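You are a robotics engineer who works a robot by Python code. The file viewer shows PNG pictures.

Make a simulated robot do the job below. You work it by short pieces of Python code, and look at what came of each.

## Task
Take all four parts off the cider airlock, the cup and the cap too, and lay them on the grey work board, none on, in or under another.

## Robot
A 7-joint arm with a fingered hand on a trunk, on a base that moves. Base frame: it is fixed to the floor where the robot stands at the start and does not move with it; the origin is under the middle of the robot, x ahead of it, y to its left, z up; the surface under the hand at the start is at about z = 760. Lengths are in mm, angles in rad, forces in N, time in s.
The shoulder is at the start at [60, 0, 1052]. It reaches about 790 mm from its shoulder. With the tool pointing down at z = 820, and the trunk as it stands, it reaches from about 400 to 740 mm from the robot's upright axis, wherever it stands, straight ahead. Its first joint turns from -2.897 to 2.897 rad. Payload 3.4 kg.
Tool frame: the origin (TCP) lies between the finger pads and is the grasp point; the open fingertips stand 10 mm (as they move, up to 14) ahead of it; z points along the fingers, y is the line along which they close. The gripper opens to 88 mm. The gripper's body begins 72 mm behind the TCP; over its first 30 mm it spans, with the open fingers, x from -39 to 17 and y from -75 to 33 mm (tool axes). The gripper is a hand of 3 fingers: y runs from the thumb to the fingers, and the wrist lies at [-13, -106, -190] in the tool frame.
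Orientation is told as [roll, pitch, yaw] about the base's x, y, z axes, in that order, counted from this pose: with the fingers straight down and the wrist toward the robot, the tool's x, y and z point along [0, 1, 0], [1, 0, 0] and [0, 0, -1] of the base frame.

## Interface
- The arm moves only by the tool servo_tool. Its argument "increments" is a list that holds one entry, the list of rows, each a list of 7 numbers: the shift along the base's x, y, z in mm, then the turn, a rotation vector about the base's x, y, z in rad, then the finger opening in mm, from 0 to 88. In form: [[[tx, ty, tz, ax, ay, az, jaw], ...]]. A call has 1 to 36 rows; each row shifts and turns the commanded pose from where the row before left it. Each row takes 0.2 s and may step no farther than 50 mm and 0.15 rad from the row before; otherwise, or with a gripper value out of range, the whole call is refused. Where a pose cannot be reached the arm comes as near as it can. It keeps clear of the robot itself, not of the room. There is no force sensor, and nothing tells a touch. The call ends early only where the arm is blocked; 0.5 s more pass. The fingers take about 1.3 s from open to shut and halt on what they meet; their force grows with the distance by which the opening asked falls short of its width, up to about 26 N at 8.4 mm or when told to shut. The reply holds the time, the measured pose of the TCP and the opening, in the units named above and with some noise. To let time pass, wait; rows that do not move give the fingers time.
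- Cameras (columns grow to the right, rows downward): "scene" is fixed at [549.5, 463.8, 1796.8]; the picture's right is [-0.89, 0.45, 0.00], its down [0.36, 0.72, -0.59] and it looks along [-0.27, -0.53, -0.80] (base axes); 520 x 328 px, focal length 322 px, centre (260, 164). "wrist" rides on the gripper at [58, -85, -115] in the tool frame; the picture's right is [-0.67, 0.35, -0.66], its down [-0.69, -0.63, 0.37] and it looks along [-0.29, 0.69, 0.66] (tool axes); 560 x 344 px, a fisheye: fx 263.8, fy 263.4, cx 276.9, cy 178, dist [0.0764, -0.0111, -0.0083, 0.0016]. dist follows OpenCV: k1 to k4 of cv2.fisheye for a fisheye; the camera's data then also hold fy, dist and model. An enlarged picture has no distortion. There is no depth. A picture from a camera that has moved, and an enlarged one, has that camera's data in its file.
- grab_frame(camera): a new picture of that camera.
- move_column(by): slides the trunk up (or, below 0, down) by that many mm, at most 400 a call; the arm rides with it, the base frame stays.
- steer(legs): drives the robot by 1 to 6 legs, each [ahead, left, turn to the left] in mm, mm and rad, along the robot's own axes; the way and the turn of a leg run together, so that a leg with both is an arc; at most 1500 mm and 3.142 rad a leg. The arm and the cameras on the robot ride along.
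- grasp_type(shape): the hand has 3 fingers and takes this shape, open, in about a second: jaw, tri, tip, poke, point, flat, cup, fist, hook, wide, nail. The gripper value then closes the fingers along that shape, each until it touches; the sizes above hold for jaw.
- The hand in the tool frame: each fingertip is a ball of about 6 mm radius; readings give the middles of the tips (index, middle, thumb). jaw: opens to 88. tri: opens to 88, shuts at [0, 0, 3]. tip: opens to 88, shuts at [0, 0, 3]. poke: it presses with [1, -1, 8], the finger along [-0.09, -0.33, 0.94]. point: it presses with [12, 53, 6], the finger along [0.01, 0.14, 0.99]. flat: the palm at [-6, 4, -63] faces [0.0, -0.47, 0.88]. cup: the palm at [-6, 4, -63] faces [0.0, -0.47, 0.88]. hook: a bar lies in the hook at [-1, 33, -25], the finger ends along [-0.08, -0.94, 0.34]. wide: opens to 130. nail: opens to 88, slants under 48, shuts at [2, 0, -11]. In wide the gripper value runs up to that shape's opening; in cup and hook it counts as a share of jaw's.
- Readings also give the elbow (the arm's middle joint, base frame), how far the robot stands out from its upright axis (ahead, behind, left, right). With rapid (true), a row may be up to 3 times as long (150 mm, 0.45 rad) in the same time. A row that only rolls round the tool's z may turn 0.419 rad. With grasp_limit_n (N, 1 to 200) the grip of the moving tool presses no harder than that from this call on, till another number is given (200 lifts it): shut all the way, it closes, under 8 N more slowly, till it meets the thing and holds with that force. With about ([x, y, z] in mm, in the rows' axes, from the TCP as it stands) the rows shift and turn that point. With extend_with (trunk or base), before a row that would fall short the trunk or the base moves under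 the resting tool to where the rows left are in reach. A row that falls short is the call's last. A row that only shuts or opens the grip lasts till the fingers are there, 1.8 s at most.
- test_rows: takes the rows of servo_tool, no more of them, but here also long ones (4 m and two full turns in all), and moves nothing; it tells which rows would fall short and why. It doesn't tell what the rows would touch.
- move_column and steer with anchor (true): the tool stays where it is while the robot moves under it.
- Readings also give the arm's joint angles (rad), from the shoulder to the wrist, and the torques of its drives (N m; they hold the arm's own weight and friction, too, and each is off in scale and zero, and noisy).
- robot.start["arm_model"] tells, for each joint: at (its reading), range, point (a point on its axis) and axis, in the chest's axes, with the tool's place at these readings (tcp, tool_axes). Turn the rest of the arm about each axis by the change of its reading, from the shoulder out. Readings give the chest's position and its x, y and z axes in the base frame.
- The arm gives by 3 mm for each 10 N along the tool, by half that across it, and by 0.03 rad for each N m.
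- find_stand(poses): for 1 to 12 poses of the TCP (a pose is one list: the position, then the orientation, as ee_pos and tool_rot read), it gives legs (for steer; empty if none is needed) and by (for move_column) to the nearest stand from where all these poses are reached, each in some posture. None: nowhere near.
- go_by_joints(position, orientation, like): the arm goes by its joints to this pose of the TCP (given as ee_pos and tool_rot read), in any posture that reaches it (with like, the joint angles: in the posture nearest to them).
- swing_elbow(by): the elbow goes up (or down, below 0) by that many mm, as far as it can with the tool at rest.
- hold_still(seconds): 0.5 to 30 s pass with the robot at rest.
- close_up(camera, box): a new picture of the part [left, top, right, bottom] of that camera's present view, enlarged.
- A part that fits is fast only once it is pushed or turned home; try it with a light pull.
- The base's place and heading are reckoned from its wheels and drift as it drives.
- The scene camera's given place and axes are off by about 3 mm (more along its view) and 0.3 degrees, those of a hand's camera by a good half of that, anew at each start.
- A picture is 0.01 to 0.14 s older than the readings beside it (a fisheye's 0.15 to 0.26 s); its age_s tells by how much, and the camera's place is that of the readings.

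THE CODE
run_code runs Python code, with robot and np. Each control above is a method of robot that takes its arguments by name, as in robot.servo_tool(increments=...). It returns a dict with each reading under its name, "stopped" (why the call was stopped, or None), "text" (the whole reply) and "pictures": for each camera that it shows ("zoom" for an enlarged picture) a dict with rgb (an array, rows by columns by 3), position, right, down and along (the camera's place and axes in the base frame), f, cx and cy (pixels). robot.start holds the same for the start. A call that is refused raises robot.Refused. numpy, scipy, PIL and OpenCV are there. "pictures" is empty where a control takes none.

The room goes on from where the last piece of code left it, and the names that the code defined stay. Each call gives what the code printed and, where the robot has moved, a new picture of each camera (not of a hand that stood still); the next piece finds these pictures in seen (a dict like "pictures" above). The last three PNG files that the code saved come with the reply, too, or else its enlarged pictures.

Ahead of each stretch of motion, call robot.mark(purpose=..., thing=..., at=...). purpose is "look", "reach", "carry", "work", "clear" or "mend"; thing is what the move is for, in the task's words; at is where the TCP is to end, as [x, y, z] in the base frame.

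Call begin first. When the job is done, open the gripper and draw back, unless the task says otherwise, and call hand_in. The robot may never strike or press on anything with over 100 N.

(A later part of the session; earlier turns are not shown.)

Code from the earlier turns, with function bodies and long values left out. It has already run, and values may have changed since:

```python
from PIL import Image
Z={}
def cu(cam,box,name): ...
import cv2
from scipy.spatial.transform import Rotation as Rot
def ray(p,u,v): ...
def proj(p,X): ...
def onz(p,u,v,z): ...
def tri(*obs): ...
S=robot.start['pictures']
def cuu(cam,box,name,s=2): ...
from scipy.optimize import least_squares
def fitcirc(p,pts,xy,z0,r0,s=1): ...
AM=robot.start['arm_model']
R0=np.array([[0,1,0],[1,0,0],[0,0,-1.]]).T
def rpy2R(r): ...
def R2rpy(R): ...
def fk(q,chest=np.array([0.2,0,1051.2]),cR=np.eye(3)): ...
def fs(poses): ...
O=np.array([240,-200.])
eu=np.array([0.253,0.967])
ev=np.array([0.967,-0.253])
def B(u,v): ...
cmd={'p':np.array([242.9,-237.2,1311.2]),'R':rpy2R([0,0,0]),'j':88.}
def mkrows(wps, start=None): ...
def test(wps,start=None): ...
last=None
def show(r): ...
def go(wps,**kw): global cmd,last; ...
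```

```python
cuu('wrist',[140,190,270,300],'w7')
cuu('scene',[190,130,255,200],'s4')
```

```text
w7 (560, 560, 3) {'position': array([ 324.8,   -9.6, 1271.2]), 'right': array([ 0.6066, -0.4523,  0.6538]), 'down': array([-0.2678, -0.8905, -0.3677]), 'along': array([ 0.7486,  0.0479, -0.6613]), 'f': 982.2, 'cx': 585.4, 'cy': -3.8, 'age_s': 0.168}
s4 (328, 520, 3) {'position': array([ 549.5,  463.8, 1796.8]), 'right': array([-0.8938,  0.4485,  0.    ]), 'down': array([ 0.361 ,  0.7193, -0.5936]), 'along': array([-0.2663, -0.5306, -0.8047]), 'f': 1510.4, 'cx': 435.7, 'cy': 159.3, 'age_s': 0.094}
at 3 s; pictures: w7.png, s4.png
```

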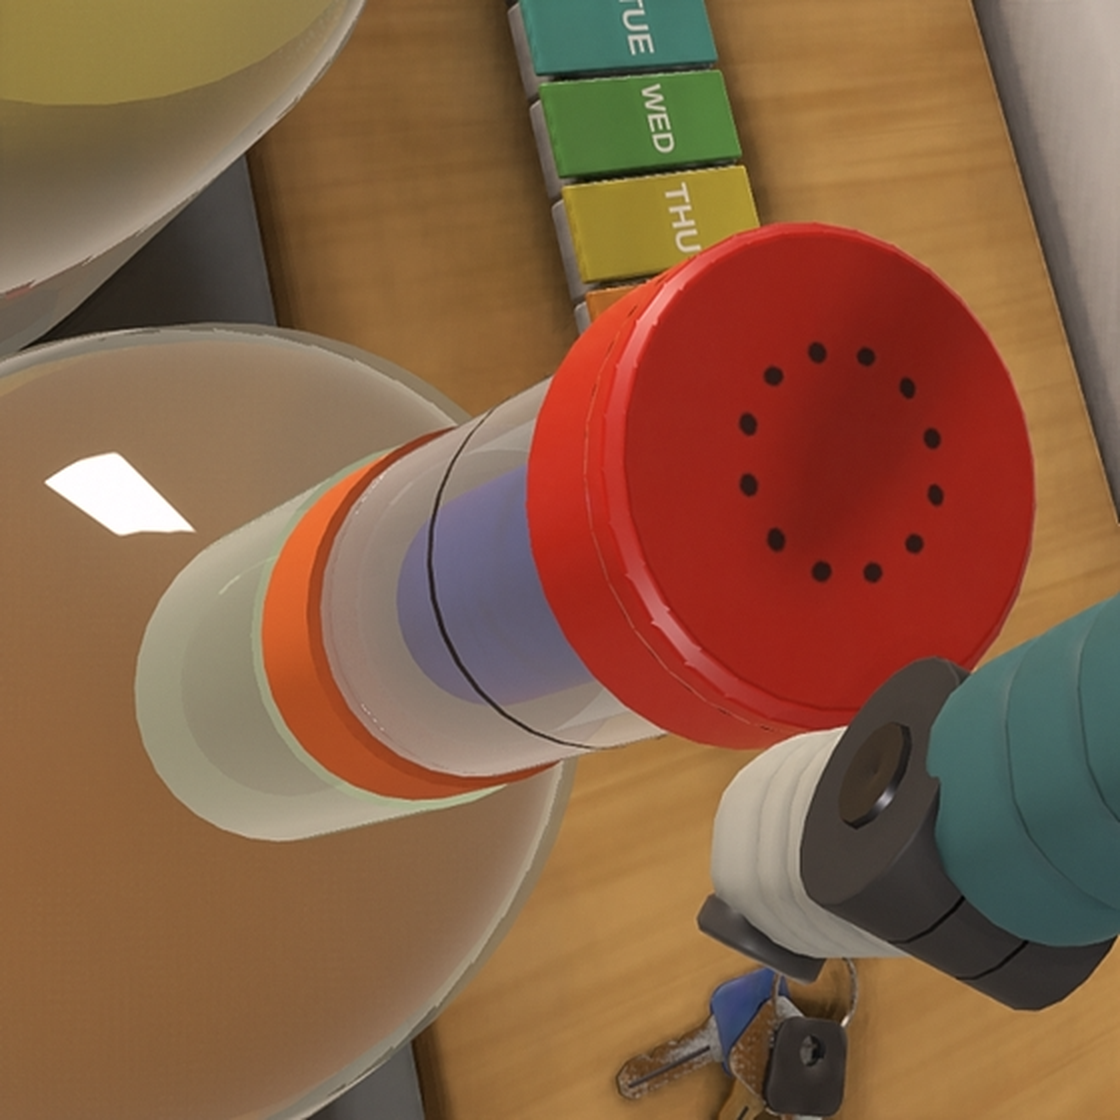

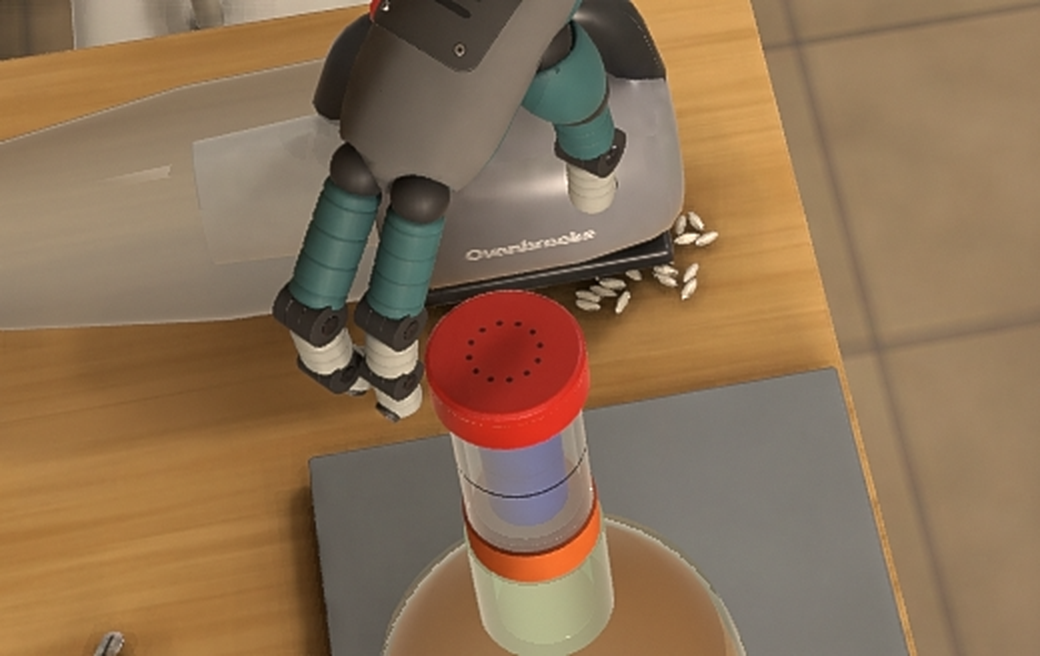

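```python
holes=np.array([(817,353),(866,357),(907,387),(932,438),(936,495),(914,544),(873,573),(822,571),(776,540),(749,485),(748,424),(773,376)])/2
for z in (1115,1119,1123):
    P=np.array([onz(Z['w7'],*h,z) for h in holes]);c=P.mean(0);print(z,c.round(1),np.linalg.norm(P-c,axis=1).mean().round(2), onz(Z['w1'],329.5,175.5,z).round(1), onz(Z['s1'],250.5,74,z).round(1))
uc=proj(Z['w7'],c)[0]
print(tri((Z['w7'],*uc),(Z['w1'],329.5,175.5)),tri((Z['w7'],*uc),(Z['s1'],250.5,74)))
def tool2base(r,X): return np.array(r['ee_pos'])+(rpy2R(r['tool_rot'])@np.array(X,float).T).T
tips=tool2base(last,last['fingertips']);print(tips)
print(proj(Z['w7'],tips)*2,proj(Z['s4'],tips)*2)
xy=onz(Z['w7'],*uc,1119)[:2]
for n,pts,z0 in [('cap bottom',[(560,360),(535,430),(528,500),(545,590),(600,680),(670,735),(740,749)],1105),
 ('fill line',[(490,410),(450,465),(430,550),(440,630),(490,705),(550,740),(600,748)],1080),
 ('bung top',[(400,448),(345,510),(308,600),(322,690),(380,765),(450,790),(510,782)],1050),
 ('bung bottom',[(340,485),(285,555),(262,640),(280,710),(340,778),(420,799),(480,790)],1040)]:
    print(n,fitcirc(Z['w7'],pts,xy,z0,20,2))
```

```text
1115 [ 431.2  -25.9 1115. ] 10.4 [ 430.6  -21.2 1115. ] [ 419.9  -21.6 1115. ]
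1119 [ 428.4  -25.4 1119. ] 10.14 [ 427.1  -23.2 1119. ] [ 420.7  -18.8 1119. ]
1123 [ 425.7  -25.  1123. ] 9.87 [ 423.6  -25.2 1123. ] [ 421.5  -15.9 1123. ]
(array([ 425.2,  -24.8, 1122.3]), [0.8, 0.8]) (array([ 423.1,  -21.7, 1121.5]), [4.5, 4.5])
[[ 4.61789674e+02  5.76105063e-01  1.15264083e+03]
 [ 4.68018443e+02 -1.38539953e+01  1.15297943e+03]
 [ 3.89432511e+02 -4.15654072e+01  1.15438262e+03]]
[[1181.42421131  -30.9146709 ]
 [1292.86938043   86.84950591]
 [ 811.31287785  848.89386782]] [[375.18081794 385.7769678 ]
 [332.91424069 353.56179764]
 [566.34399952 172.78451325]]
cap bottom (array([1104. ,   23.1]), np.float64(0.21))
fill line (array([1074. ,   19.6]), np.float64(0.18))
bung top (array([1042.5,   20.3]), np.float64(0.89))
bung bottom (array([1029.2,   20.3]), np.float64(0.47))
at 3 s; pictures: none, as the robot has not moved
```

```python
print(tri((Z['w7'],*uc),(Z['s4'],(505-26)/2,(351-16)/2)))
print(tri((Z['w7'],*uc),(Z['s4'],(505-26)/2,(351-16)/2),(Z['w1'],329.5,175.5)))
dsc=np.array([13,8])/1510.4
def cs(p,u,v): return (p,u-dsc[0]*p['f'],v-dsc[1]*p['f'])
print(tri(cs(Z['s2'],285,21),(Z['w3'],365,425)))
print(tri(cs(Z['s2'],349,277),(Z['w3'],112,117)))
print(tri(cs(Z['s1'],127,143),(Z['w2'],546,447)))
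cuu('wrist',[20,140,200,344],'w8')
```

```text
(array([ 425.9,  -24.8, 1122.4]), [0.3, 0.3])
(array([ 425.6,  -24.8, 1121.9]), [0.8, 0.1, 0.9])
(array([ 242.3, -202.4,  778.8]), [1.9, 1.9])
(array([352.1, 223. , 771.6]), [1.1, 1.1])
(array([ 452.7, -256.9,  778.5]), [1.7, 1.7])
w8 (560, 560, 3) {'position': array([ 324.8,   -9.6, 1271.2]), 'right': array([ 0.6066, -0.4523,  0.6538]), 'down': array([-0.2678, -0.8905, -0.3677]), 'along': array([ 0.7486,  0.0479, -0.6613]), 'f': 427.8, 'cx': 688.1, 'cy': 99.5, 'age_s': 0.168}
at 3 s; pictures: w8.png
```

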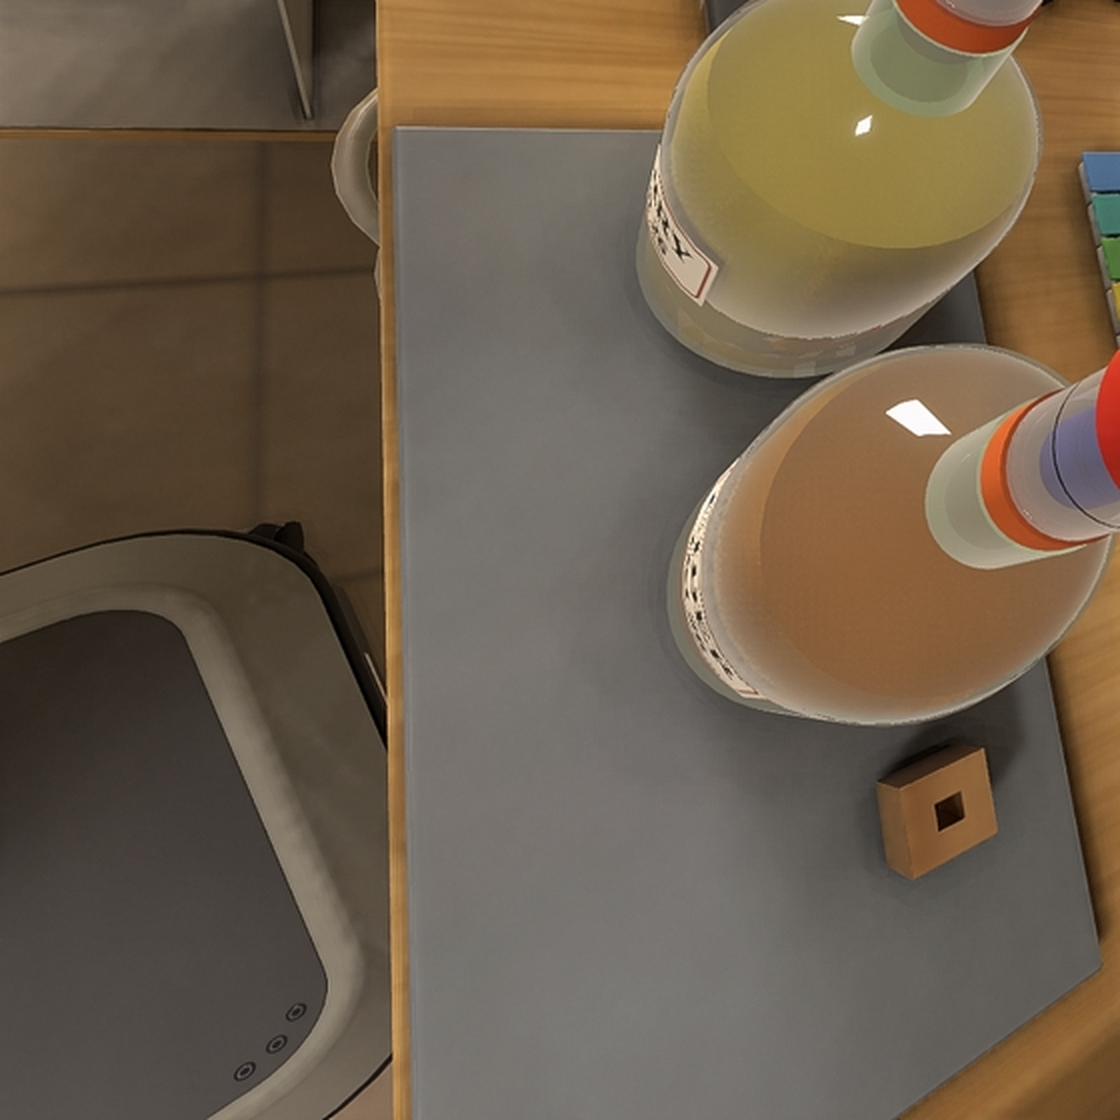

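```python
print(tri((Z['w8'],396/2,127/2),(Z['w3'],112,117)),tri((Z['w8'],396/2,127/2),cs(Z['s2'],349,277)))
print(tri((Z['w8'],1102/2,964/2),(Z['w2'],546,447)),tri((Z['w8'],1102/2,964/2),cs(Z['s1'],127,143)))
print('hole',tri((Z['w8'],949/2,811/2),(Z['w2'],379,352)))
for a,b in[((984,747),(388,317)),((998,832),(423,360)),((914,878),(369,395)),((897,790),(334,345))]:
    print(tri((Z['w8'],a[0]/2,a[1]/2),(Z['w2'],*b)))
print('bottom',tri((Z['w8'],878/2,781/2),(Z['w2'],320,363)),tri((Z['w8'],893/2,868/2),(Z['w2'],355,407)))
```

```text
(array([352.2, 224.3, 769.3]), [0.7, 0.7]) (array([352.7, 222.5, 771.4]), [0.3, 0.3])
(array([ 452.7, -256.4,  778.7]), [1.5, 1.5]) (array([ 453.8, -256.9,  780.2]), [0.3, 0.3])
hole (array([ 416.5, -141.4,  815.2]), [1.1, 1.1])
(array([ 438.2, -129.6,  812.4]), [1.5, 1.5])
(array([ 428.8, -161.7,  816.8]), [1.1, 1.1])
(array([ 397.1, -155.6,  807.1]), [2.0, 2.0])
(array([ 404.4, -121.6,  811.8]), [0.8, 0.8])
bottom (array([ 405.1, -121.4,  777. ]), [1.4, 1.4]) (array([ 396.1, -154.3,  781.8]), [2.0, 2.0])
at 3 s; pictures: none, as the robot has not moved
```

```python
for i in range(4):
    r=robot.grab_frame(camera='wrist'); print(r.get('time'),r.get('ee_pos'),r.get('tool_rot'),r['pictures']['wrist']['position'],r.get('joint torques'))
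print(r['text'])
```

```text
None None None [ 324.8   -9.6 1271.2] None
None None None [ 324.8   -9.6 1271.2] None
None None None [ 324.8   -9.6 1271.2] None
None None None [ 324.8   -9.6 1271.2] None
taken
at 3 s; pictures: none, as the robot has not moved
```

```python
cmd['p']=np.array([426.5,-23,1156.])
r=go([([425.3,-24.0,1115.5],None,62,15),(None,None,30),(None,None,30)])
cuu('wrist',[170,130,350,290],'w9')
cuu('scene',[190,130,255,200],'s5')
```

```text
time 5.9
stopped None
ee_pos [425.8, -24.2, 1115.7]
tool_rot [0.004, 0.002, 0.452]
opening 33.3
fingertips [[5.1, 25.5, 2.8], [-9.5, 24.8, 3.0], [0.3, -23.5, 2.6]]
joint angles [1.068, -0.288, 0.648, 1.925, 0.74, 1.096, -1.086]
joint torques [0.07, -2.52, -1.1, -5.17, 0.55, -0.23, -0.02]
elbow [55.5, 50.5, 1309.1]
chest position [0.4, 0.3, 1051.1]
w9 (560, 560, 3) {'position': array([ 324.1,  -10.1, 1233.3]), 'right': array([ 0.6077, -0.4525,  0.6526]), 'down': array([-0.2685, -0.8905, -0.3673]), 'along': array([ 0.7473,  0.0479, -0.6627]), 'f': 754.1, 'cx': 335.9, 'cy': 175.8, 'age_s': 0.199}
s5 (328, 520, 3) {'position': array([ 549.5,  463.8, 1796.8]), 'right': array([-0.8938,  0.4485,  0.    ]), 'down': array([ 0.361 ,  0.7193, -0.5936]), 'along': array([-0.2663, -0.5306, -0.8047]), 'f': 1510.4, 'cx': 435.7, 'cy': 159.3, 'age_s': 0.092}
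at 6 s; pictures: scene, wrist, w9.png, s5.png
```

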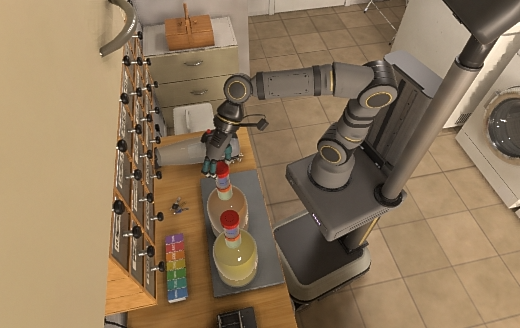

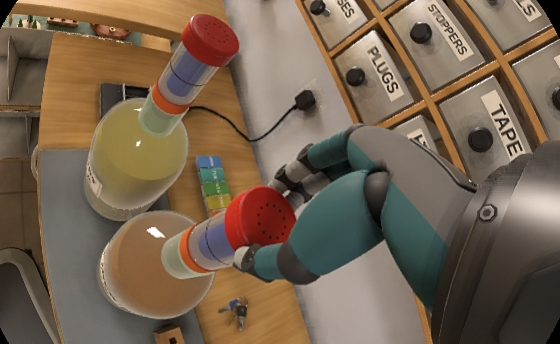

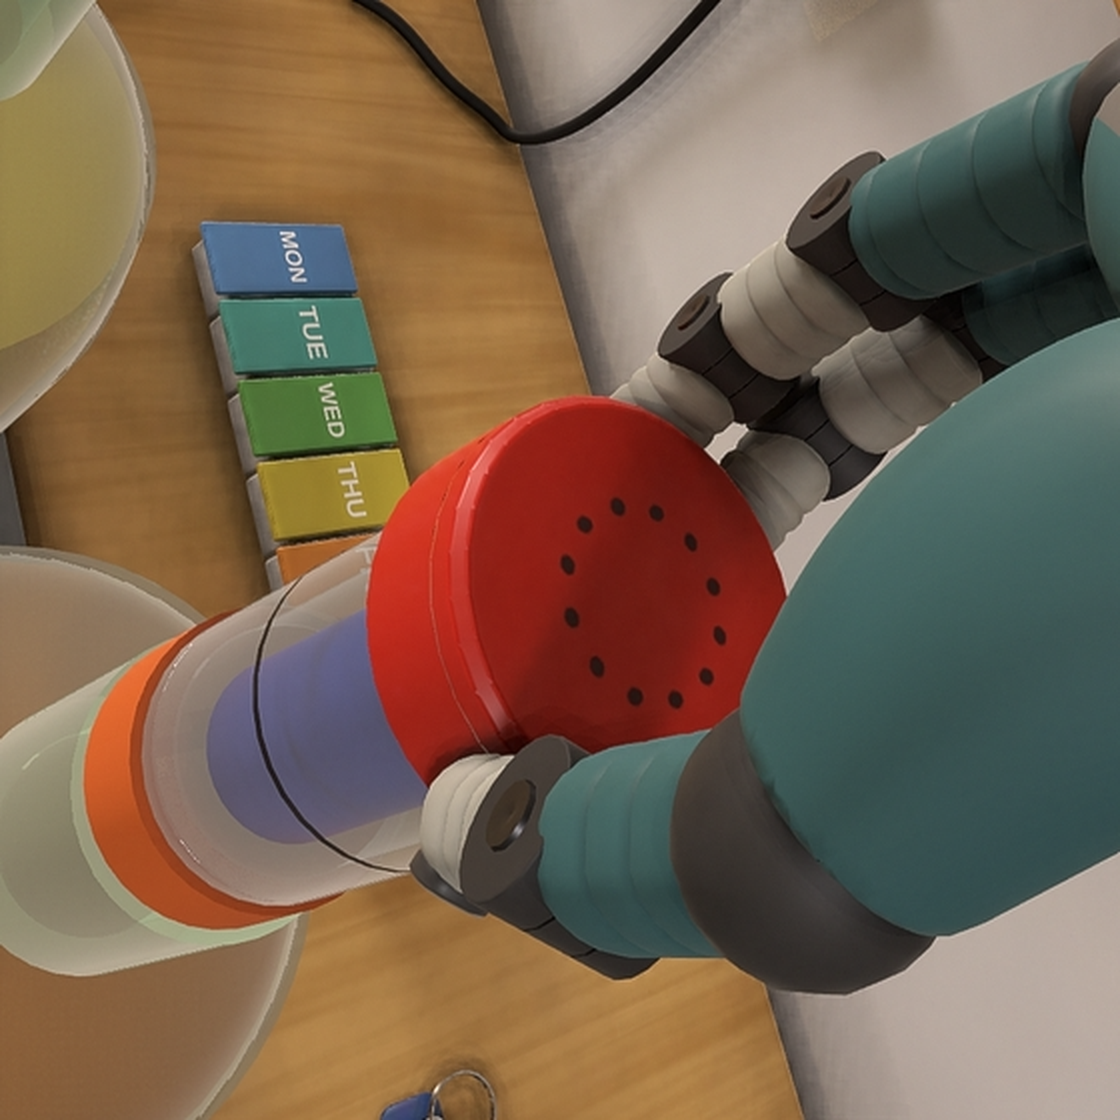

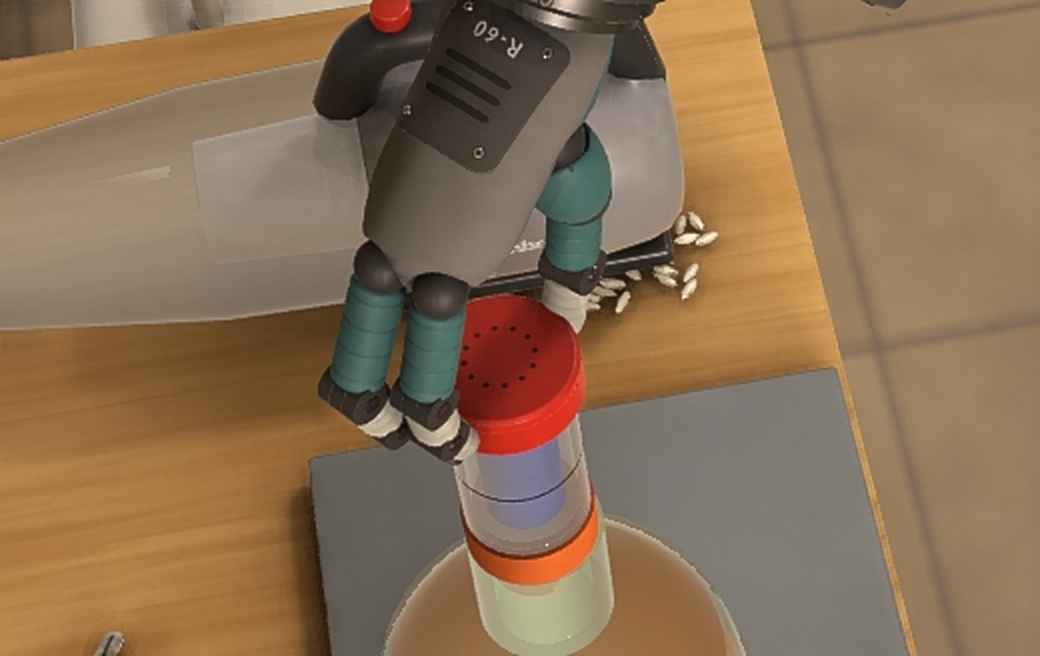

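```python
tips=tool2base(last,last['fingertips']);print(tips.round(1))
print(proj(Z['w9'],tips)*2,proj(Z['s5'],tips)*2+np.array([26,16]))
holes=np.array([(617,506),(656,513),(691,542),(713,586),(720,635),(707,677),(675,700),(635,696),(597,666),(571,617),(568,564),(584,524)])/2
for z in (1117,1119,1121,1123):
    P=np.array([onz(Z['w9'],*h,z) for h in holes]);c=P.mean(0);print(z,c.round(1),np.linalg.norm(P-c,axis=1).mean().round(2))
uc9=proj(Z['w9'],c)[0]
print(tri((Z['w9'],*uc9),cs(Z['s5'],499/2,357/2)))
def overlay(name,circs,pts=(),s=2,off=(0,0),out='a.png'):
    p=Z[name];im=cv2.resize(np.ascontiguousarray(p['rgb']),None,fx=s,fy=s,interpolation=cv2.INTER_CUBIC)
    t=np.linspace(0,2*np.pi,73)
    for c,rad in circs:
        U=(proj(p,np.array(c)+rad*np.stack([np.cos(t),np.sin(t),0*t],1))+0.5)*s+off
        cv2.polylines(im,[U.round().astype(np.int32)],True,(0,255,0),1,cv2.LINE_AA)
    for X,rad in pts:
        U=(proj(p,X)[0]+0.5)*s+off;d=(np.array(X)-p['position'])@p['along']
        cv2.circle(im,tuple(int(x) for x in U.round()),int(rad*p['f']/d*s),(255,255,0),1,cv2.LINE_AA)
    Image.fromarray(im).save(out)
c=tri((Z['w9'],*uc9),cs(Z['s5'],499/2,357/2))[0]
overlay('w9',[(c,10),(c-[0,0,15],22.5),(c-[0,0,3],22.5)],[(t,6) for t in tips])
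```

```text
[[ 446.5   -8.5 1112.9]
 [ 452.2  -21.9 1112.6]
 [ 404.5  -34.2 1113.1]]
[[628.24734799 438.86750698]
 [710.17257237 527.52645431]
 [468.91322587 830.3775427 ]] [[460.70425002 440.70760277]
 [423.31882658 413.02768998]
 [565.33642267 317.86920321]]
1117 [ 433.7  -24.6 1117. ] 10.49
1119 [ 431.8  -24.4 1119. ] 10.31
1121 [ 430.   -24.1 1121. ] 10.13
1123 [ 428.1  -23.9 1123. ] 9.95
(array([ 428.2,  -23.6, 1122.5]), [0.4, 0.4])
at 6 s; pictures: a.png
```

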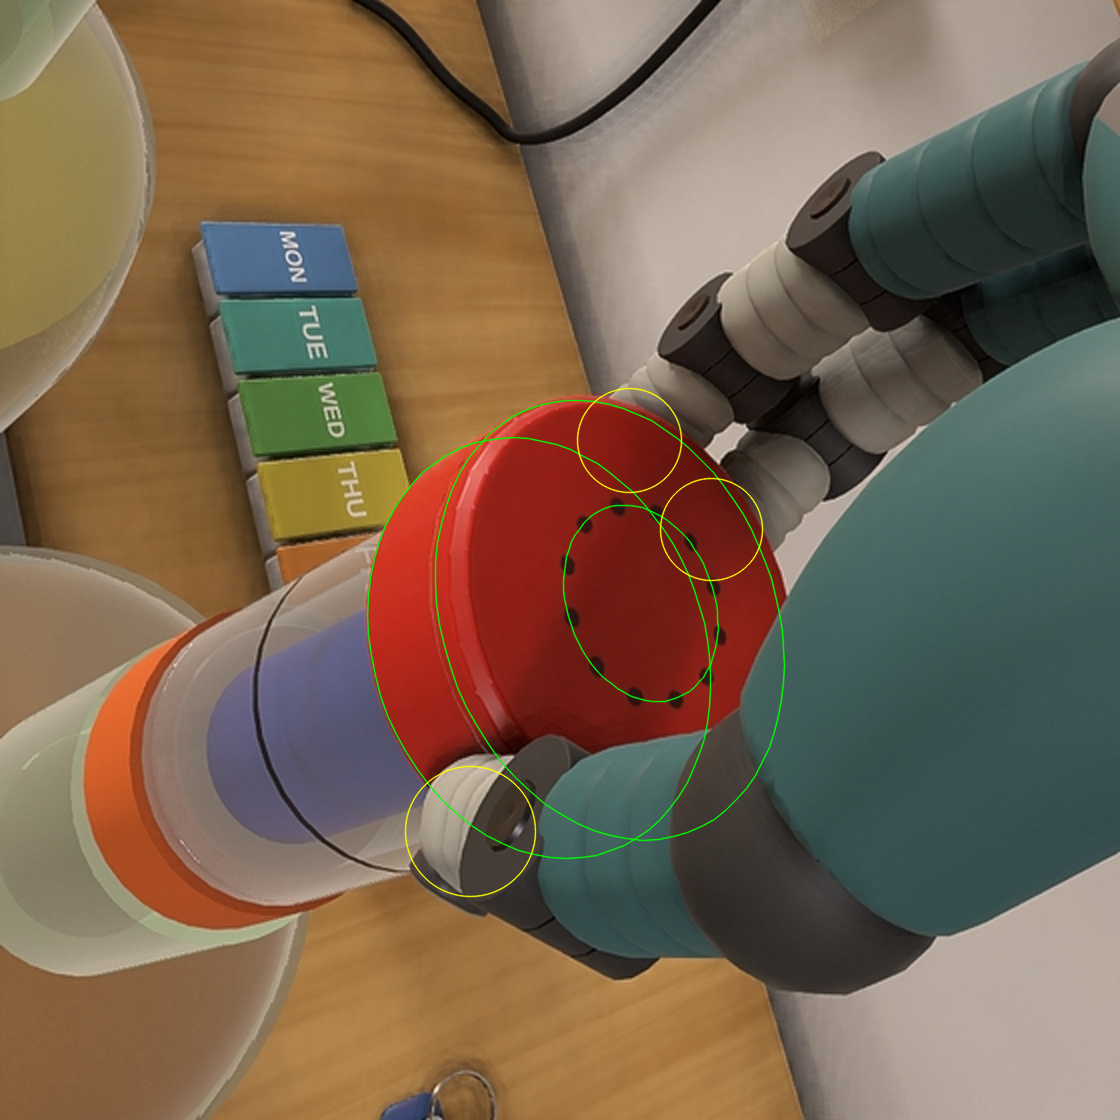

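```python
robot.mark(purpose='work',thing='cap of the cider airlock',at=[423.3,-25,1148])
r=go([([423.3,-25.0,1118],None,30,5),([423.3,-25.0,1134],None,30,4),([423.3,-25.0,1148],None,30,7)])
cuu('wrist',[130,150,330,320],'w10')
cuu('scene',[190,130,255,200],'s6')
```

```text
time 8.0
stopped None
ee_pos [424.3, -23.7, 1147.3]
tool_rot [0.004, 0.002, 0.452]
opening 34.6
fingertips [[6.3, 23.7, 4.4], [-9.5, 24.8, 3.0], [0.3, -24.6, 2.7]]
joint angles [1.068, -0.288, 0.627, 1.826, 0.71, 1.182, -1.03]
joint torques [-0.1, -2.87, -1.16, -4.99, 0.51, -0.23, -0.01]
elbow [56.9, 51.1, 1308.0]
chest position [0.4, 0.4, 1051.1]
w10 (560, 560, 3) {'position': array([ 322.7,  -10.5, 1263.3]), 'right': array([ 0.6074, -0.4515,  0.6537]), 'down': array([-0.2668, -0.891 , -0.3675]), 'along': array([ 0.7483,  0.0487, -0.6615]), 'f': 632.6, 'cx': 420.3, 'cy': 112.9, 'age_s': 0.186}
s6 (328, 520, 3) {'position': array([ 549.5,  463.8, 1796.8]), 'right': array([-0.8938,  0.4485,  0.    ]), 'down': array([ 0.361 ,  0.7193, -0.5936]), 'along': array([-0.2663, -0.5306, -0.8047]), 'f': 1510.4, 'cx': 435.7, 'cy': 159.3, 'age_s': 0.079}
at 8 s; pictures: scene, wrist, w10.png, s6.png
```

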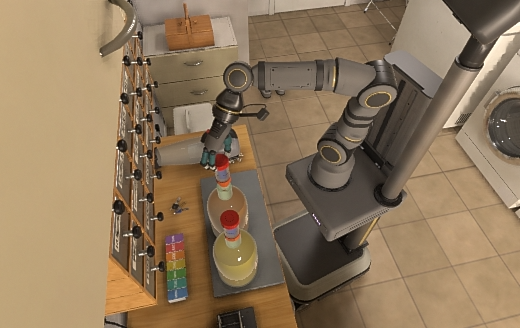

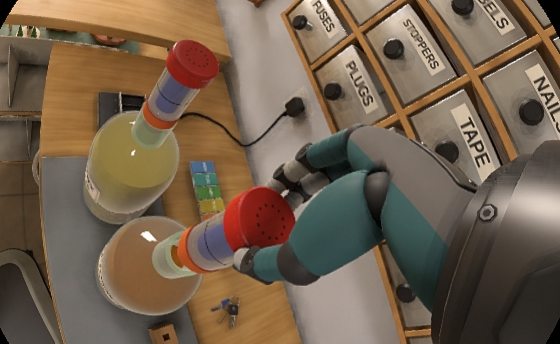

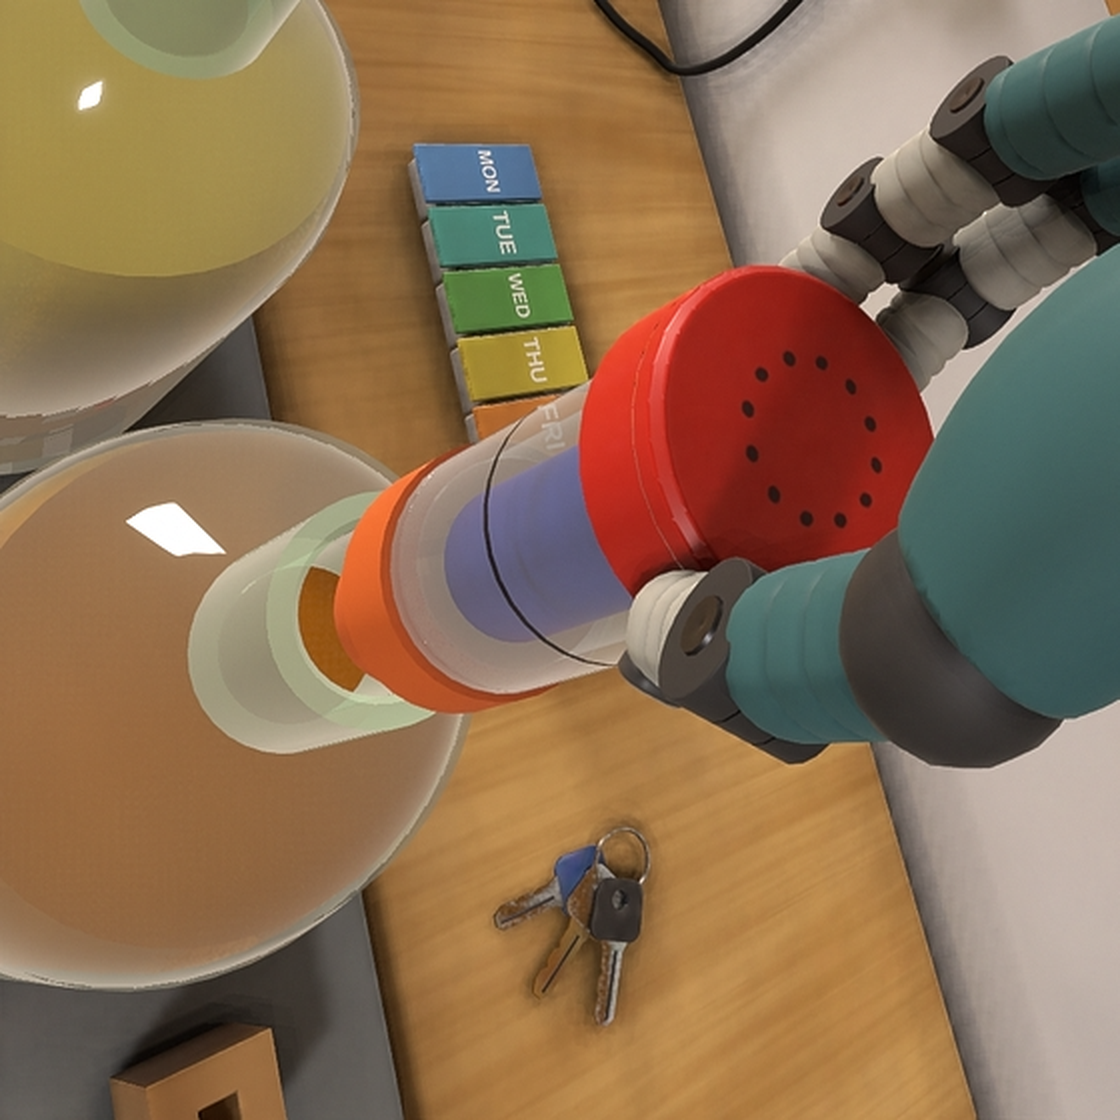

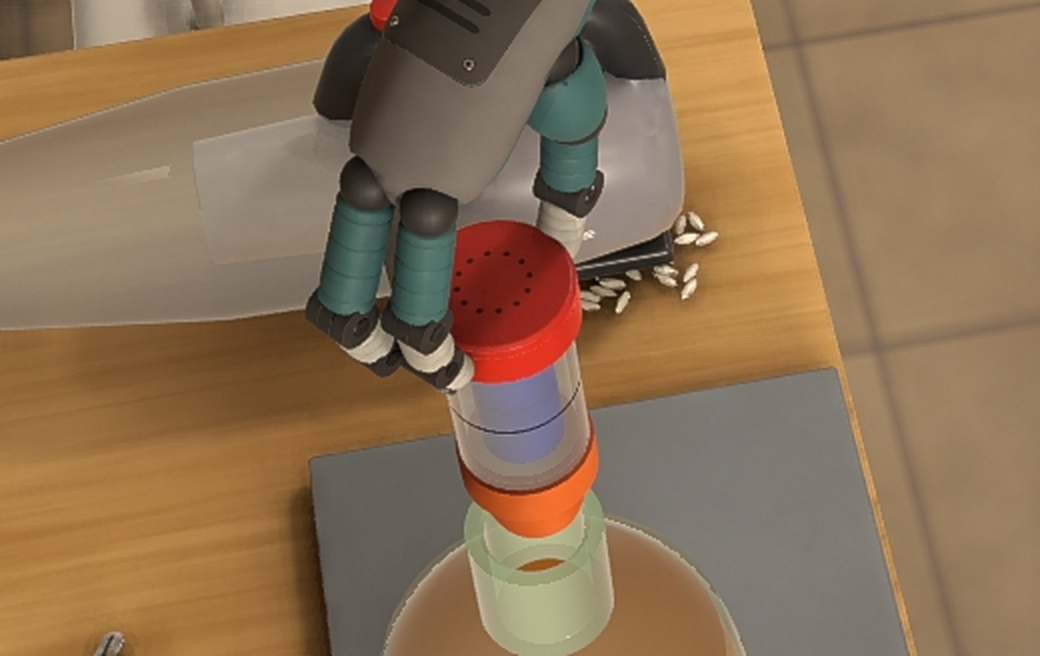

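```python
cuu('scene',[200,150,250,205],'s7',3)
cuu('wrist',[150,215,230,295],'w11')
print(last['text'])
```

```text
s7 (328, 520, 3) {'position': array([ 549.5,  463.8, 1796.8]), 'right': array([-0.8938,  0.4485,  0.    ]), 'down': array([ 0.361 ,  0.7193, -0.5936]), 'along': array([-0.2663, -0.5306, -0.8047]), 'f': 1922.3, 'cx': 468.7, 'cy': 83.5, 'age_s': 0.079}
w11 (560, 560, 3) {'position': array([ 322.7,  -10.5, 1263.3]), 'right': array([ 0.6074, -0.4515,  0.6537]), 'down': array([-0.2668, -0.891 , -0.3675]), 'along': array([ 0.7483,  0.0487, -0.6615]), 'f': 1542.0, 'cx': 837.3, 'cy': -216.6, 'age_s': 0.186}
time: 8.0
ee_pos: [424.3, -23.7, 1147.3]
tool_rot: [0.004, 0.002, 0.452]
opening: 34.6
shape: jaw
fingertips: [[6.3, 23.7, 4.4], [-9.5, 24.8, 3.0], [0.3, -24.6, 2.7]]
joint angles: [1.068, -0.288, 0.627, 1.826, 0.71, 1.182, -1.03]
joint torques: [-0.1, -2.87, -1.16, -4.99, 0.51, -0.23, -0.01]
elbow: [56.9, 51.1, 1308.0]
joints allow a turn about the tool's z of: [2.618, -1.571]
trunk travel left (down, up): [-525.0, 65.0]
robot x, y, heading: [0.2, 1.9, 0.002]
stands out: [480.0, 265.0, 272.0, 272.0]
chest position: [0.4, 0.4, 1051.1]
chest axes: [[1.0, 0.0, 0.0005], [0.0, 1.0, -0.0006], [-0.0005, 0.0006, 1.0]]
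at 8 s; pictures: s7.png, w11.png
```

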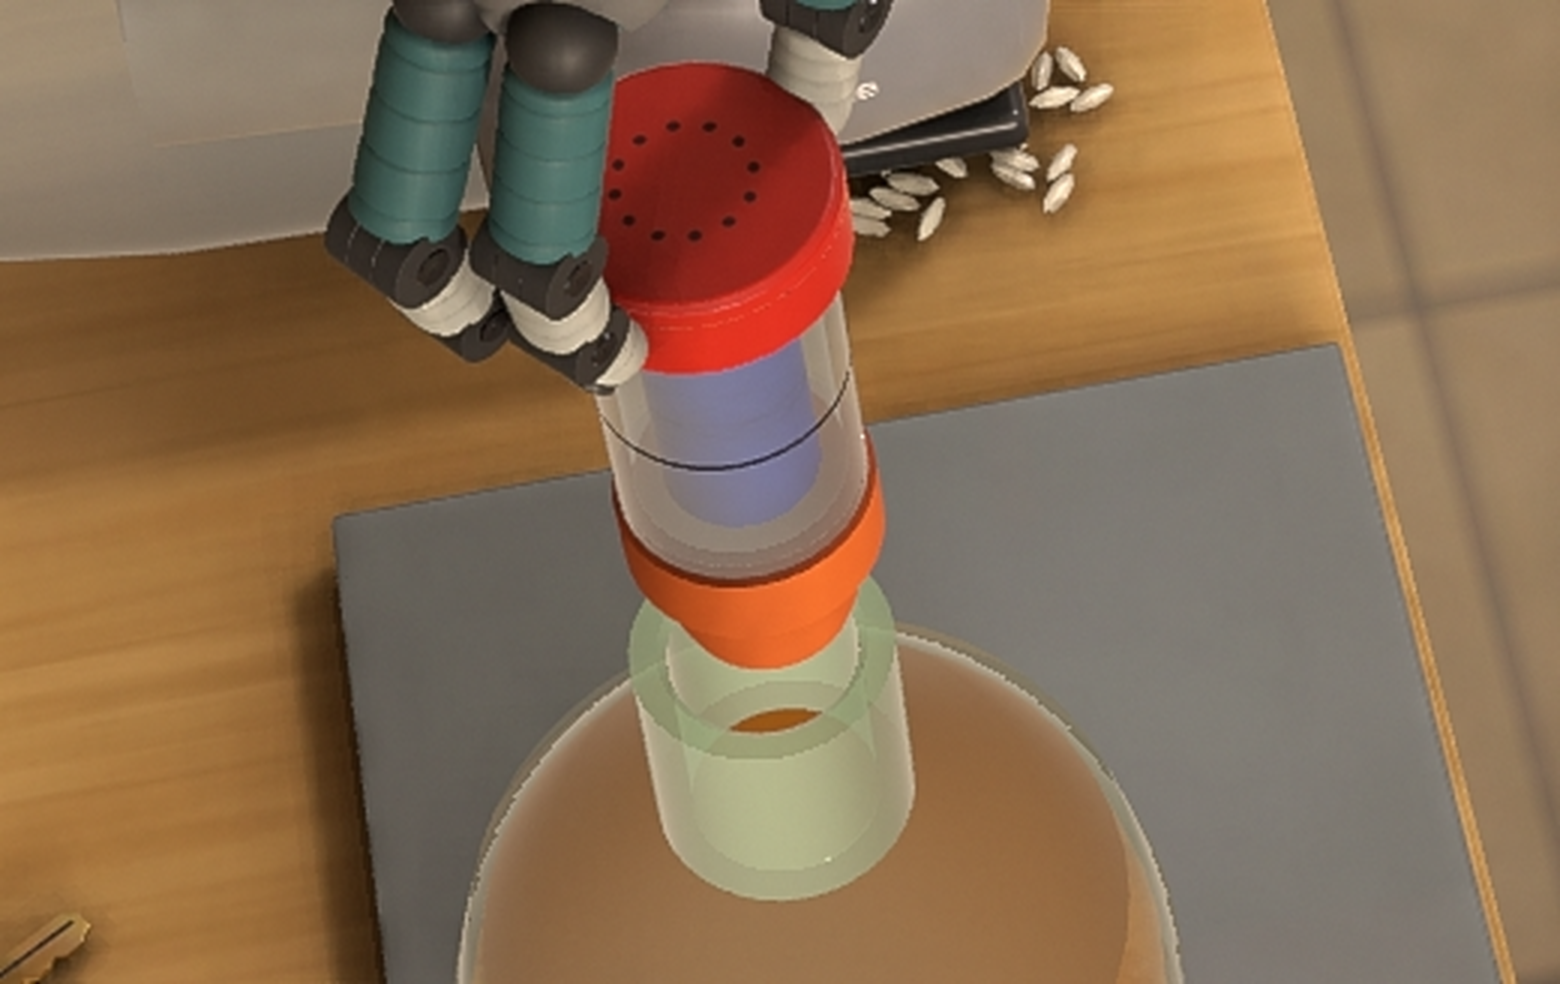

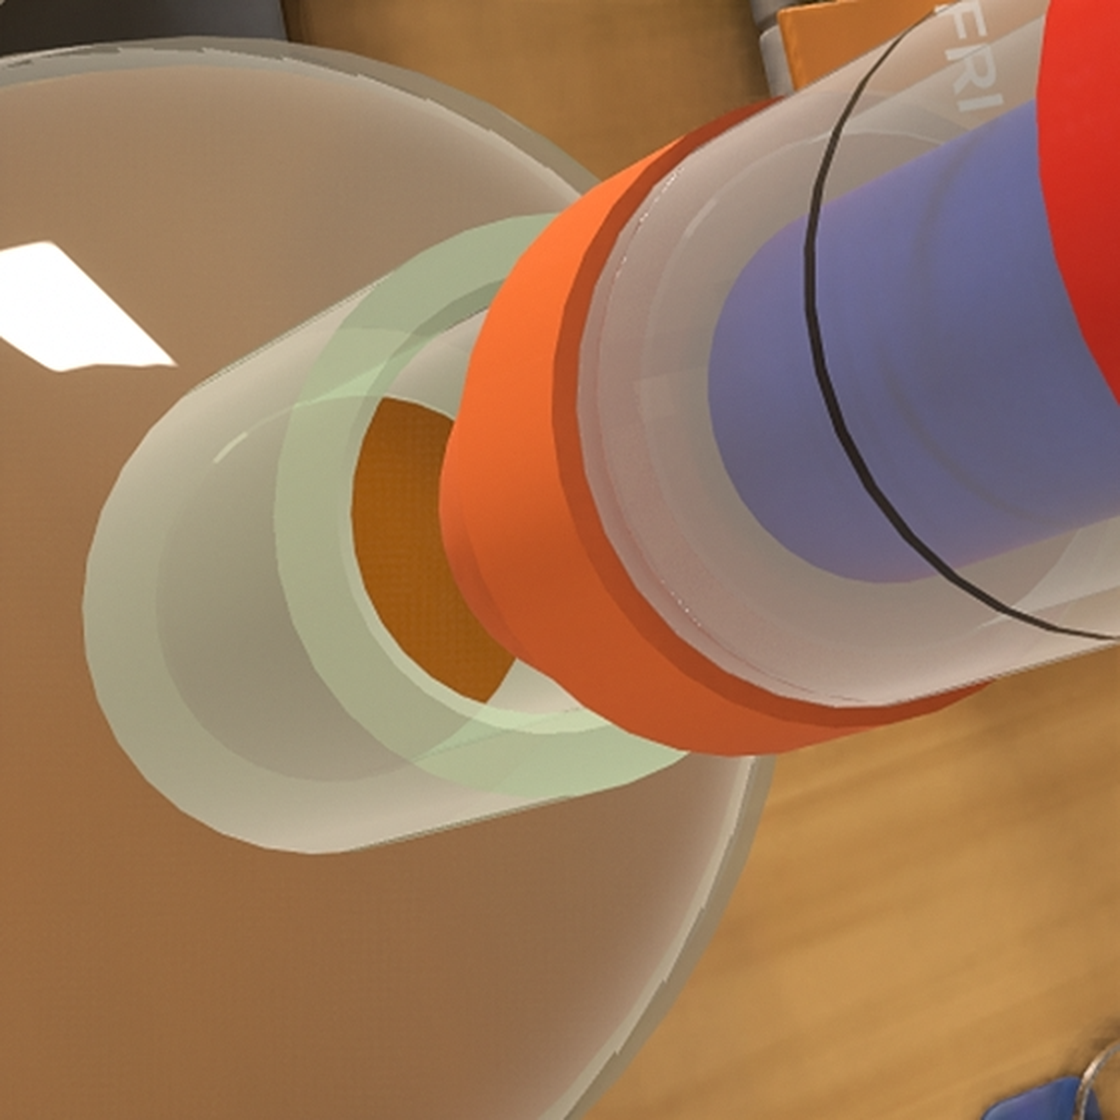

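```python
def crop(n,box,s): 
    a=Z[n]['rgb'][box[1]:box[3],box[0]:box[2]]; return cv2.resize(np.ascontiguousarray(a),None,fx=s,fy=s,interpolation=cv2.INTER_CUBIC)
box=(205,135,325,328)
a,b=crop('s4',box,5),crop('s5',box,5)
d=np.clip(128+2*(b.astype(int)-a.astype(int)),0,255).astype(np.uint8)
Image.fromarray(np.hstack([a,b,d])).save('a.png')
```

```text
at 8 s; pictures: a.png
```

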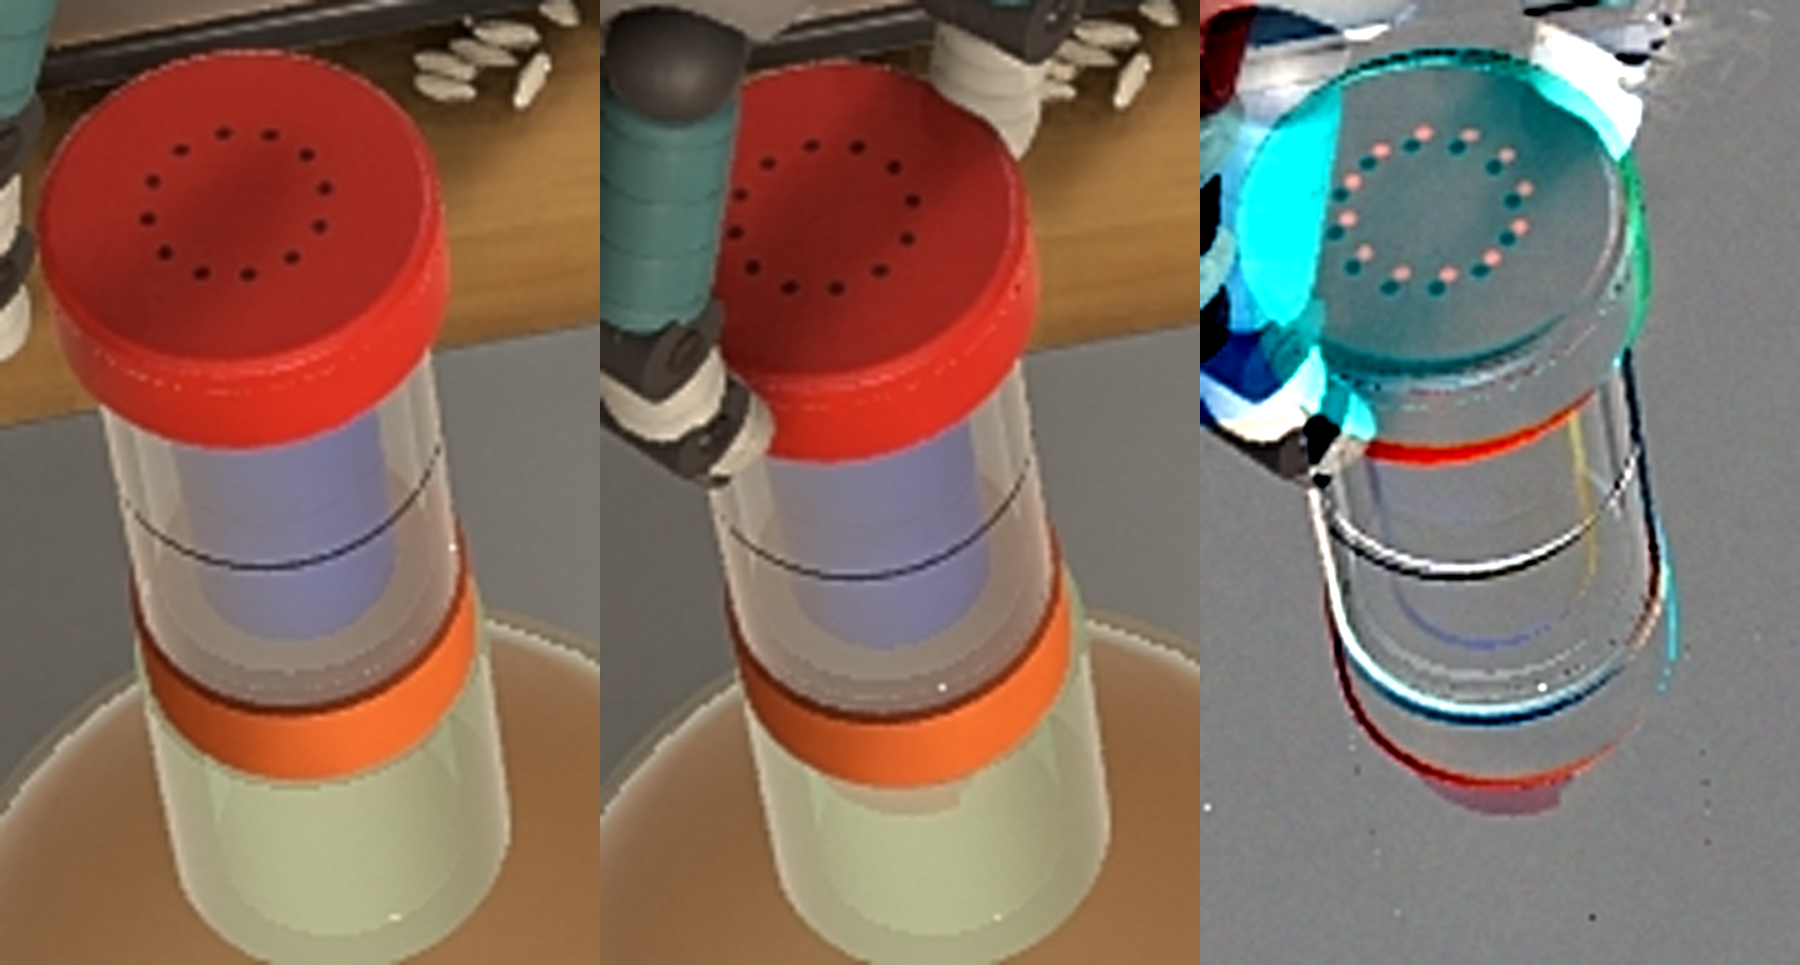

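```python
def fitxy(p,pts,z,s=2,corr=False,r=None):
    P=np.array([onz(*(cs(p,u/s,v/s) if corr else (p,u/s,v/s)),z)[:2] for u,v in pts])
    if r is None:
        f=lambda a:np.linalg.norm(P-a[:2],axis=1)-a[2]; x0=[425,-24,15]
    else:
        f=lambda a:np.linalg.norm(P-a[:2],axis=1)-r; x0=[425,-24]
    q=least_squares(f,x0);return q.x.round(1),np.abs(q.fun).max().round(2)
neckW=[(540,213),(440,242),(350,320),(290,420),(275,540),(300,650),(370,735),(470,787),(560,797),(640,778)]
neckS=[(650,603),(630,660),(655,720),(720,755),(800,752),(865,715),(895,650),(875,580)]
neckSi=[(668,635),(675,690),(720,725),(780,730),(835,700),(858,645)]
bungtopW=[(770,97),(680,142),(600,235),(555,370),(565,520),(630,640),(730,705),(840,725),(930,712)]
bungtopS=[(615,500),(650,560),(720,587),(800,572),(855,525),(873,465)]
plugS=[(700,640),(725,660),(770,668),(810,658),(838,630)]
plugW=[(455,430),(440,500),(450,570),(485,630),(520,660)]
for z in(1030,1033,1036): print('neck',z,fitxy(Z['w11'],neckW,z),fitxy(Z['s7'],neckS,z,3,True),fitxy(Z['s7'],neckSi,z,3,True))
for z in(1074,1077,1080): print('bungtop',z,fitxy(Z['w11'],bungtopW,z),fitxy(Z['s7'],bungtopS,z,3,True))
for z in(1040,1043,1046): print('plug',z,fitxy(Z['w11'],plugW,z,r=13),fitxy(Z['s7'],plugS,z,3,True),fitxy(Z['s7'],plugS,z,3,True,r=13))
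h10=np.array([(789,358),(822,363),(851,387),(870,424),(877,465),(866,500),(840,521),(807,519),(774,495),(752,453),(748,409),(762,374)])/2
c=np.array([onz(Z['w10'],*h,1154) for h in h10]).mean(0);u=proj(Z['w10'],c)[0]
print('cap',c,tri((Z['w10'],*u),cs(Z['s7'],684/3,181/3)))
```

```text
neck 1030 (array([427. , -23.8,  21.2]), np.float64(0.31)) (array([425.5, -26.6,  20.8]), np.float64(0.38)) (array([426. , -26.3,  15.2]), np.float64(0.17))
neck 1033 (array([425.6, -23.6,  21. ]), np.float64(0.31)) (array([426. , -24.7,  20.7]), np.float64(0.37)) (array([426.5, -24.4,  15.2]), np.float64(0.17))
neck 1036 (array([424.3, -23.5,  20.7]), np.float64(0.3)) (array([426.5, -22.8,  20.7]), np.float64(0.37)) (array([427. , -22.4,  15.1]), np.float64(0.17))
bungtop 1074 (array([426.9, -25. ,  20.4]), np.float64(0.43)) (array([423.8, -27.9,  19.6]), np.float64(0.17))
bungtop 1077 (array([425.3, -24.8,  20.1]), np.float64(0.42)) (array([424.3, -25.9,  19.5]), np.float64(0.17))
bungtop 1080 (array([423.6, -24.5,  19.8]), np.float64(0.42)) (array([424.9, -23.9,  19.4]), np.float64(0.17))
plug 1040 (array([425.8, -25.2]), np.float64(0.02)) (array([423.2, -27.6,  12.4]), np.float64(0.2)) (array([423. , -28.3]), np.float64(0.31))
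plug 1043 (array([424.6, -25. ]), np.float64(0.03)) (array([423.7, -25.7,  12.3]), np.float64(0.2)) (array([423.4, -26.4]), np.float64(0.32))
plug 1046 (array([423.4, -24.8]), np.float64(0.05)) (array([424.2, -23.7,  12.3]), np.float64(0.2)) (array([423.9, -24.5]), np.float64(0.34))
cap [ 425.21283813  -24.06604069 1154.        ] (array([ 425.6,  -24.2, 1153.7]), [0.2, 0.2])
at 8 s; pictures: none, as the robot has not moved
```

```python
robot.mark(purpose='mend',thing='bung of the cider airlock',at=[424.3,-24.5,1111])
r=go([([424.3,-24.5,1138],None,30,10),([424.2,-24.6,1117],None,30,7),([424.2,-24.6,1111],None,30,3)])
cuu('wrist',[170,130,350,290],'w12')
cuu('scene',[190,130,255,200],'s8')
```

```text
time 10.1
stopped None
ee_pos [425.0, -25.8, 1113.4]
tool_rot [0.002, -0.003, 0.45]
opening 35.4
fingertips [[5.2, 24.1, 3.1], [-9.5, 24.8, 3.0], [0.3, -24.6, 2.7]]
joint angles [1.042, -0.29, 0.62, 1.937, 0.74, 1.087, -1.091]
joint torques [-0.1, -0.46, -0.06, -2.35, -0.38, 0.27, -0.03]
elbow [49.5, 52.1, 1310.3]
chest position [-0.0, 0.3, 1051.2]
w12 (560, 560, 3) {'position': array([ 322.3,  -10.8, 1230.9]), 'right': array([ 0.6037, -0.4535,  0.6557]), 'down': array([-0.2679, -0.8901, -0.3689]), 'along': array([ 0.7509,  0.0471, -0.6587]), 'f': 754.1, 'cx': 335.9, 'cy': 175.8, 'age_s': 0.19}
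s8 (328, 520, 3) {'position': array([ 549.5,  463.8, 1796.8]), 'right': array([-0.8938,  0.4485,  0.    ]), 'down': array([ 0.361 ,  0.7193, -0.5936]), 'along': array([-0.2663, -0.5306, -0.8047]), 'f': 1510.4, 'cx': 435.7, 'cy': 159.3, 'age_s': 0.082}
at 10 s; pictures: scene, wrist, w12.png, s8.png
```

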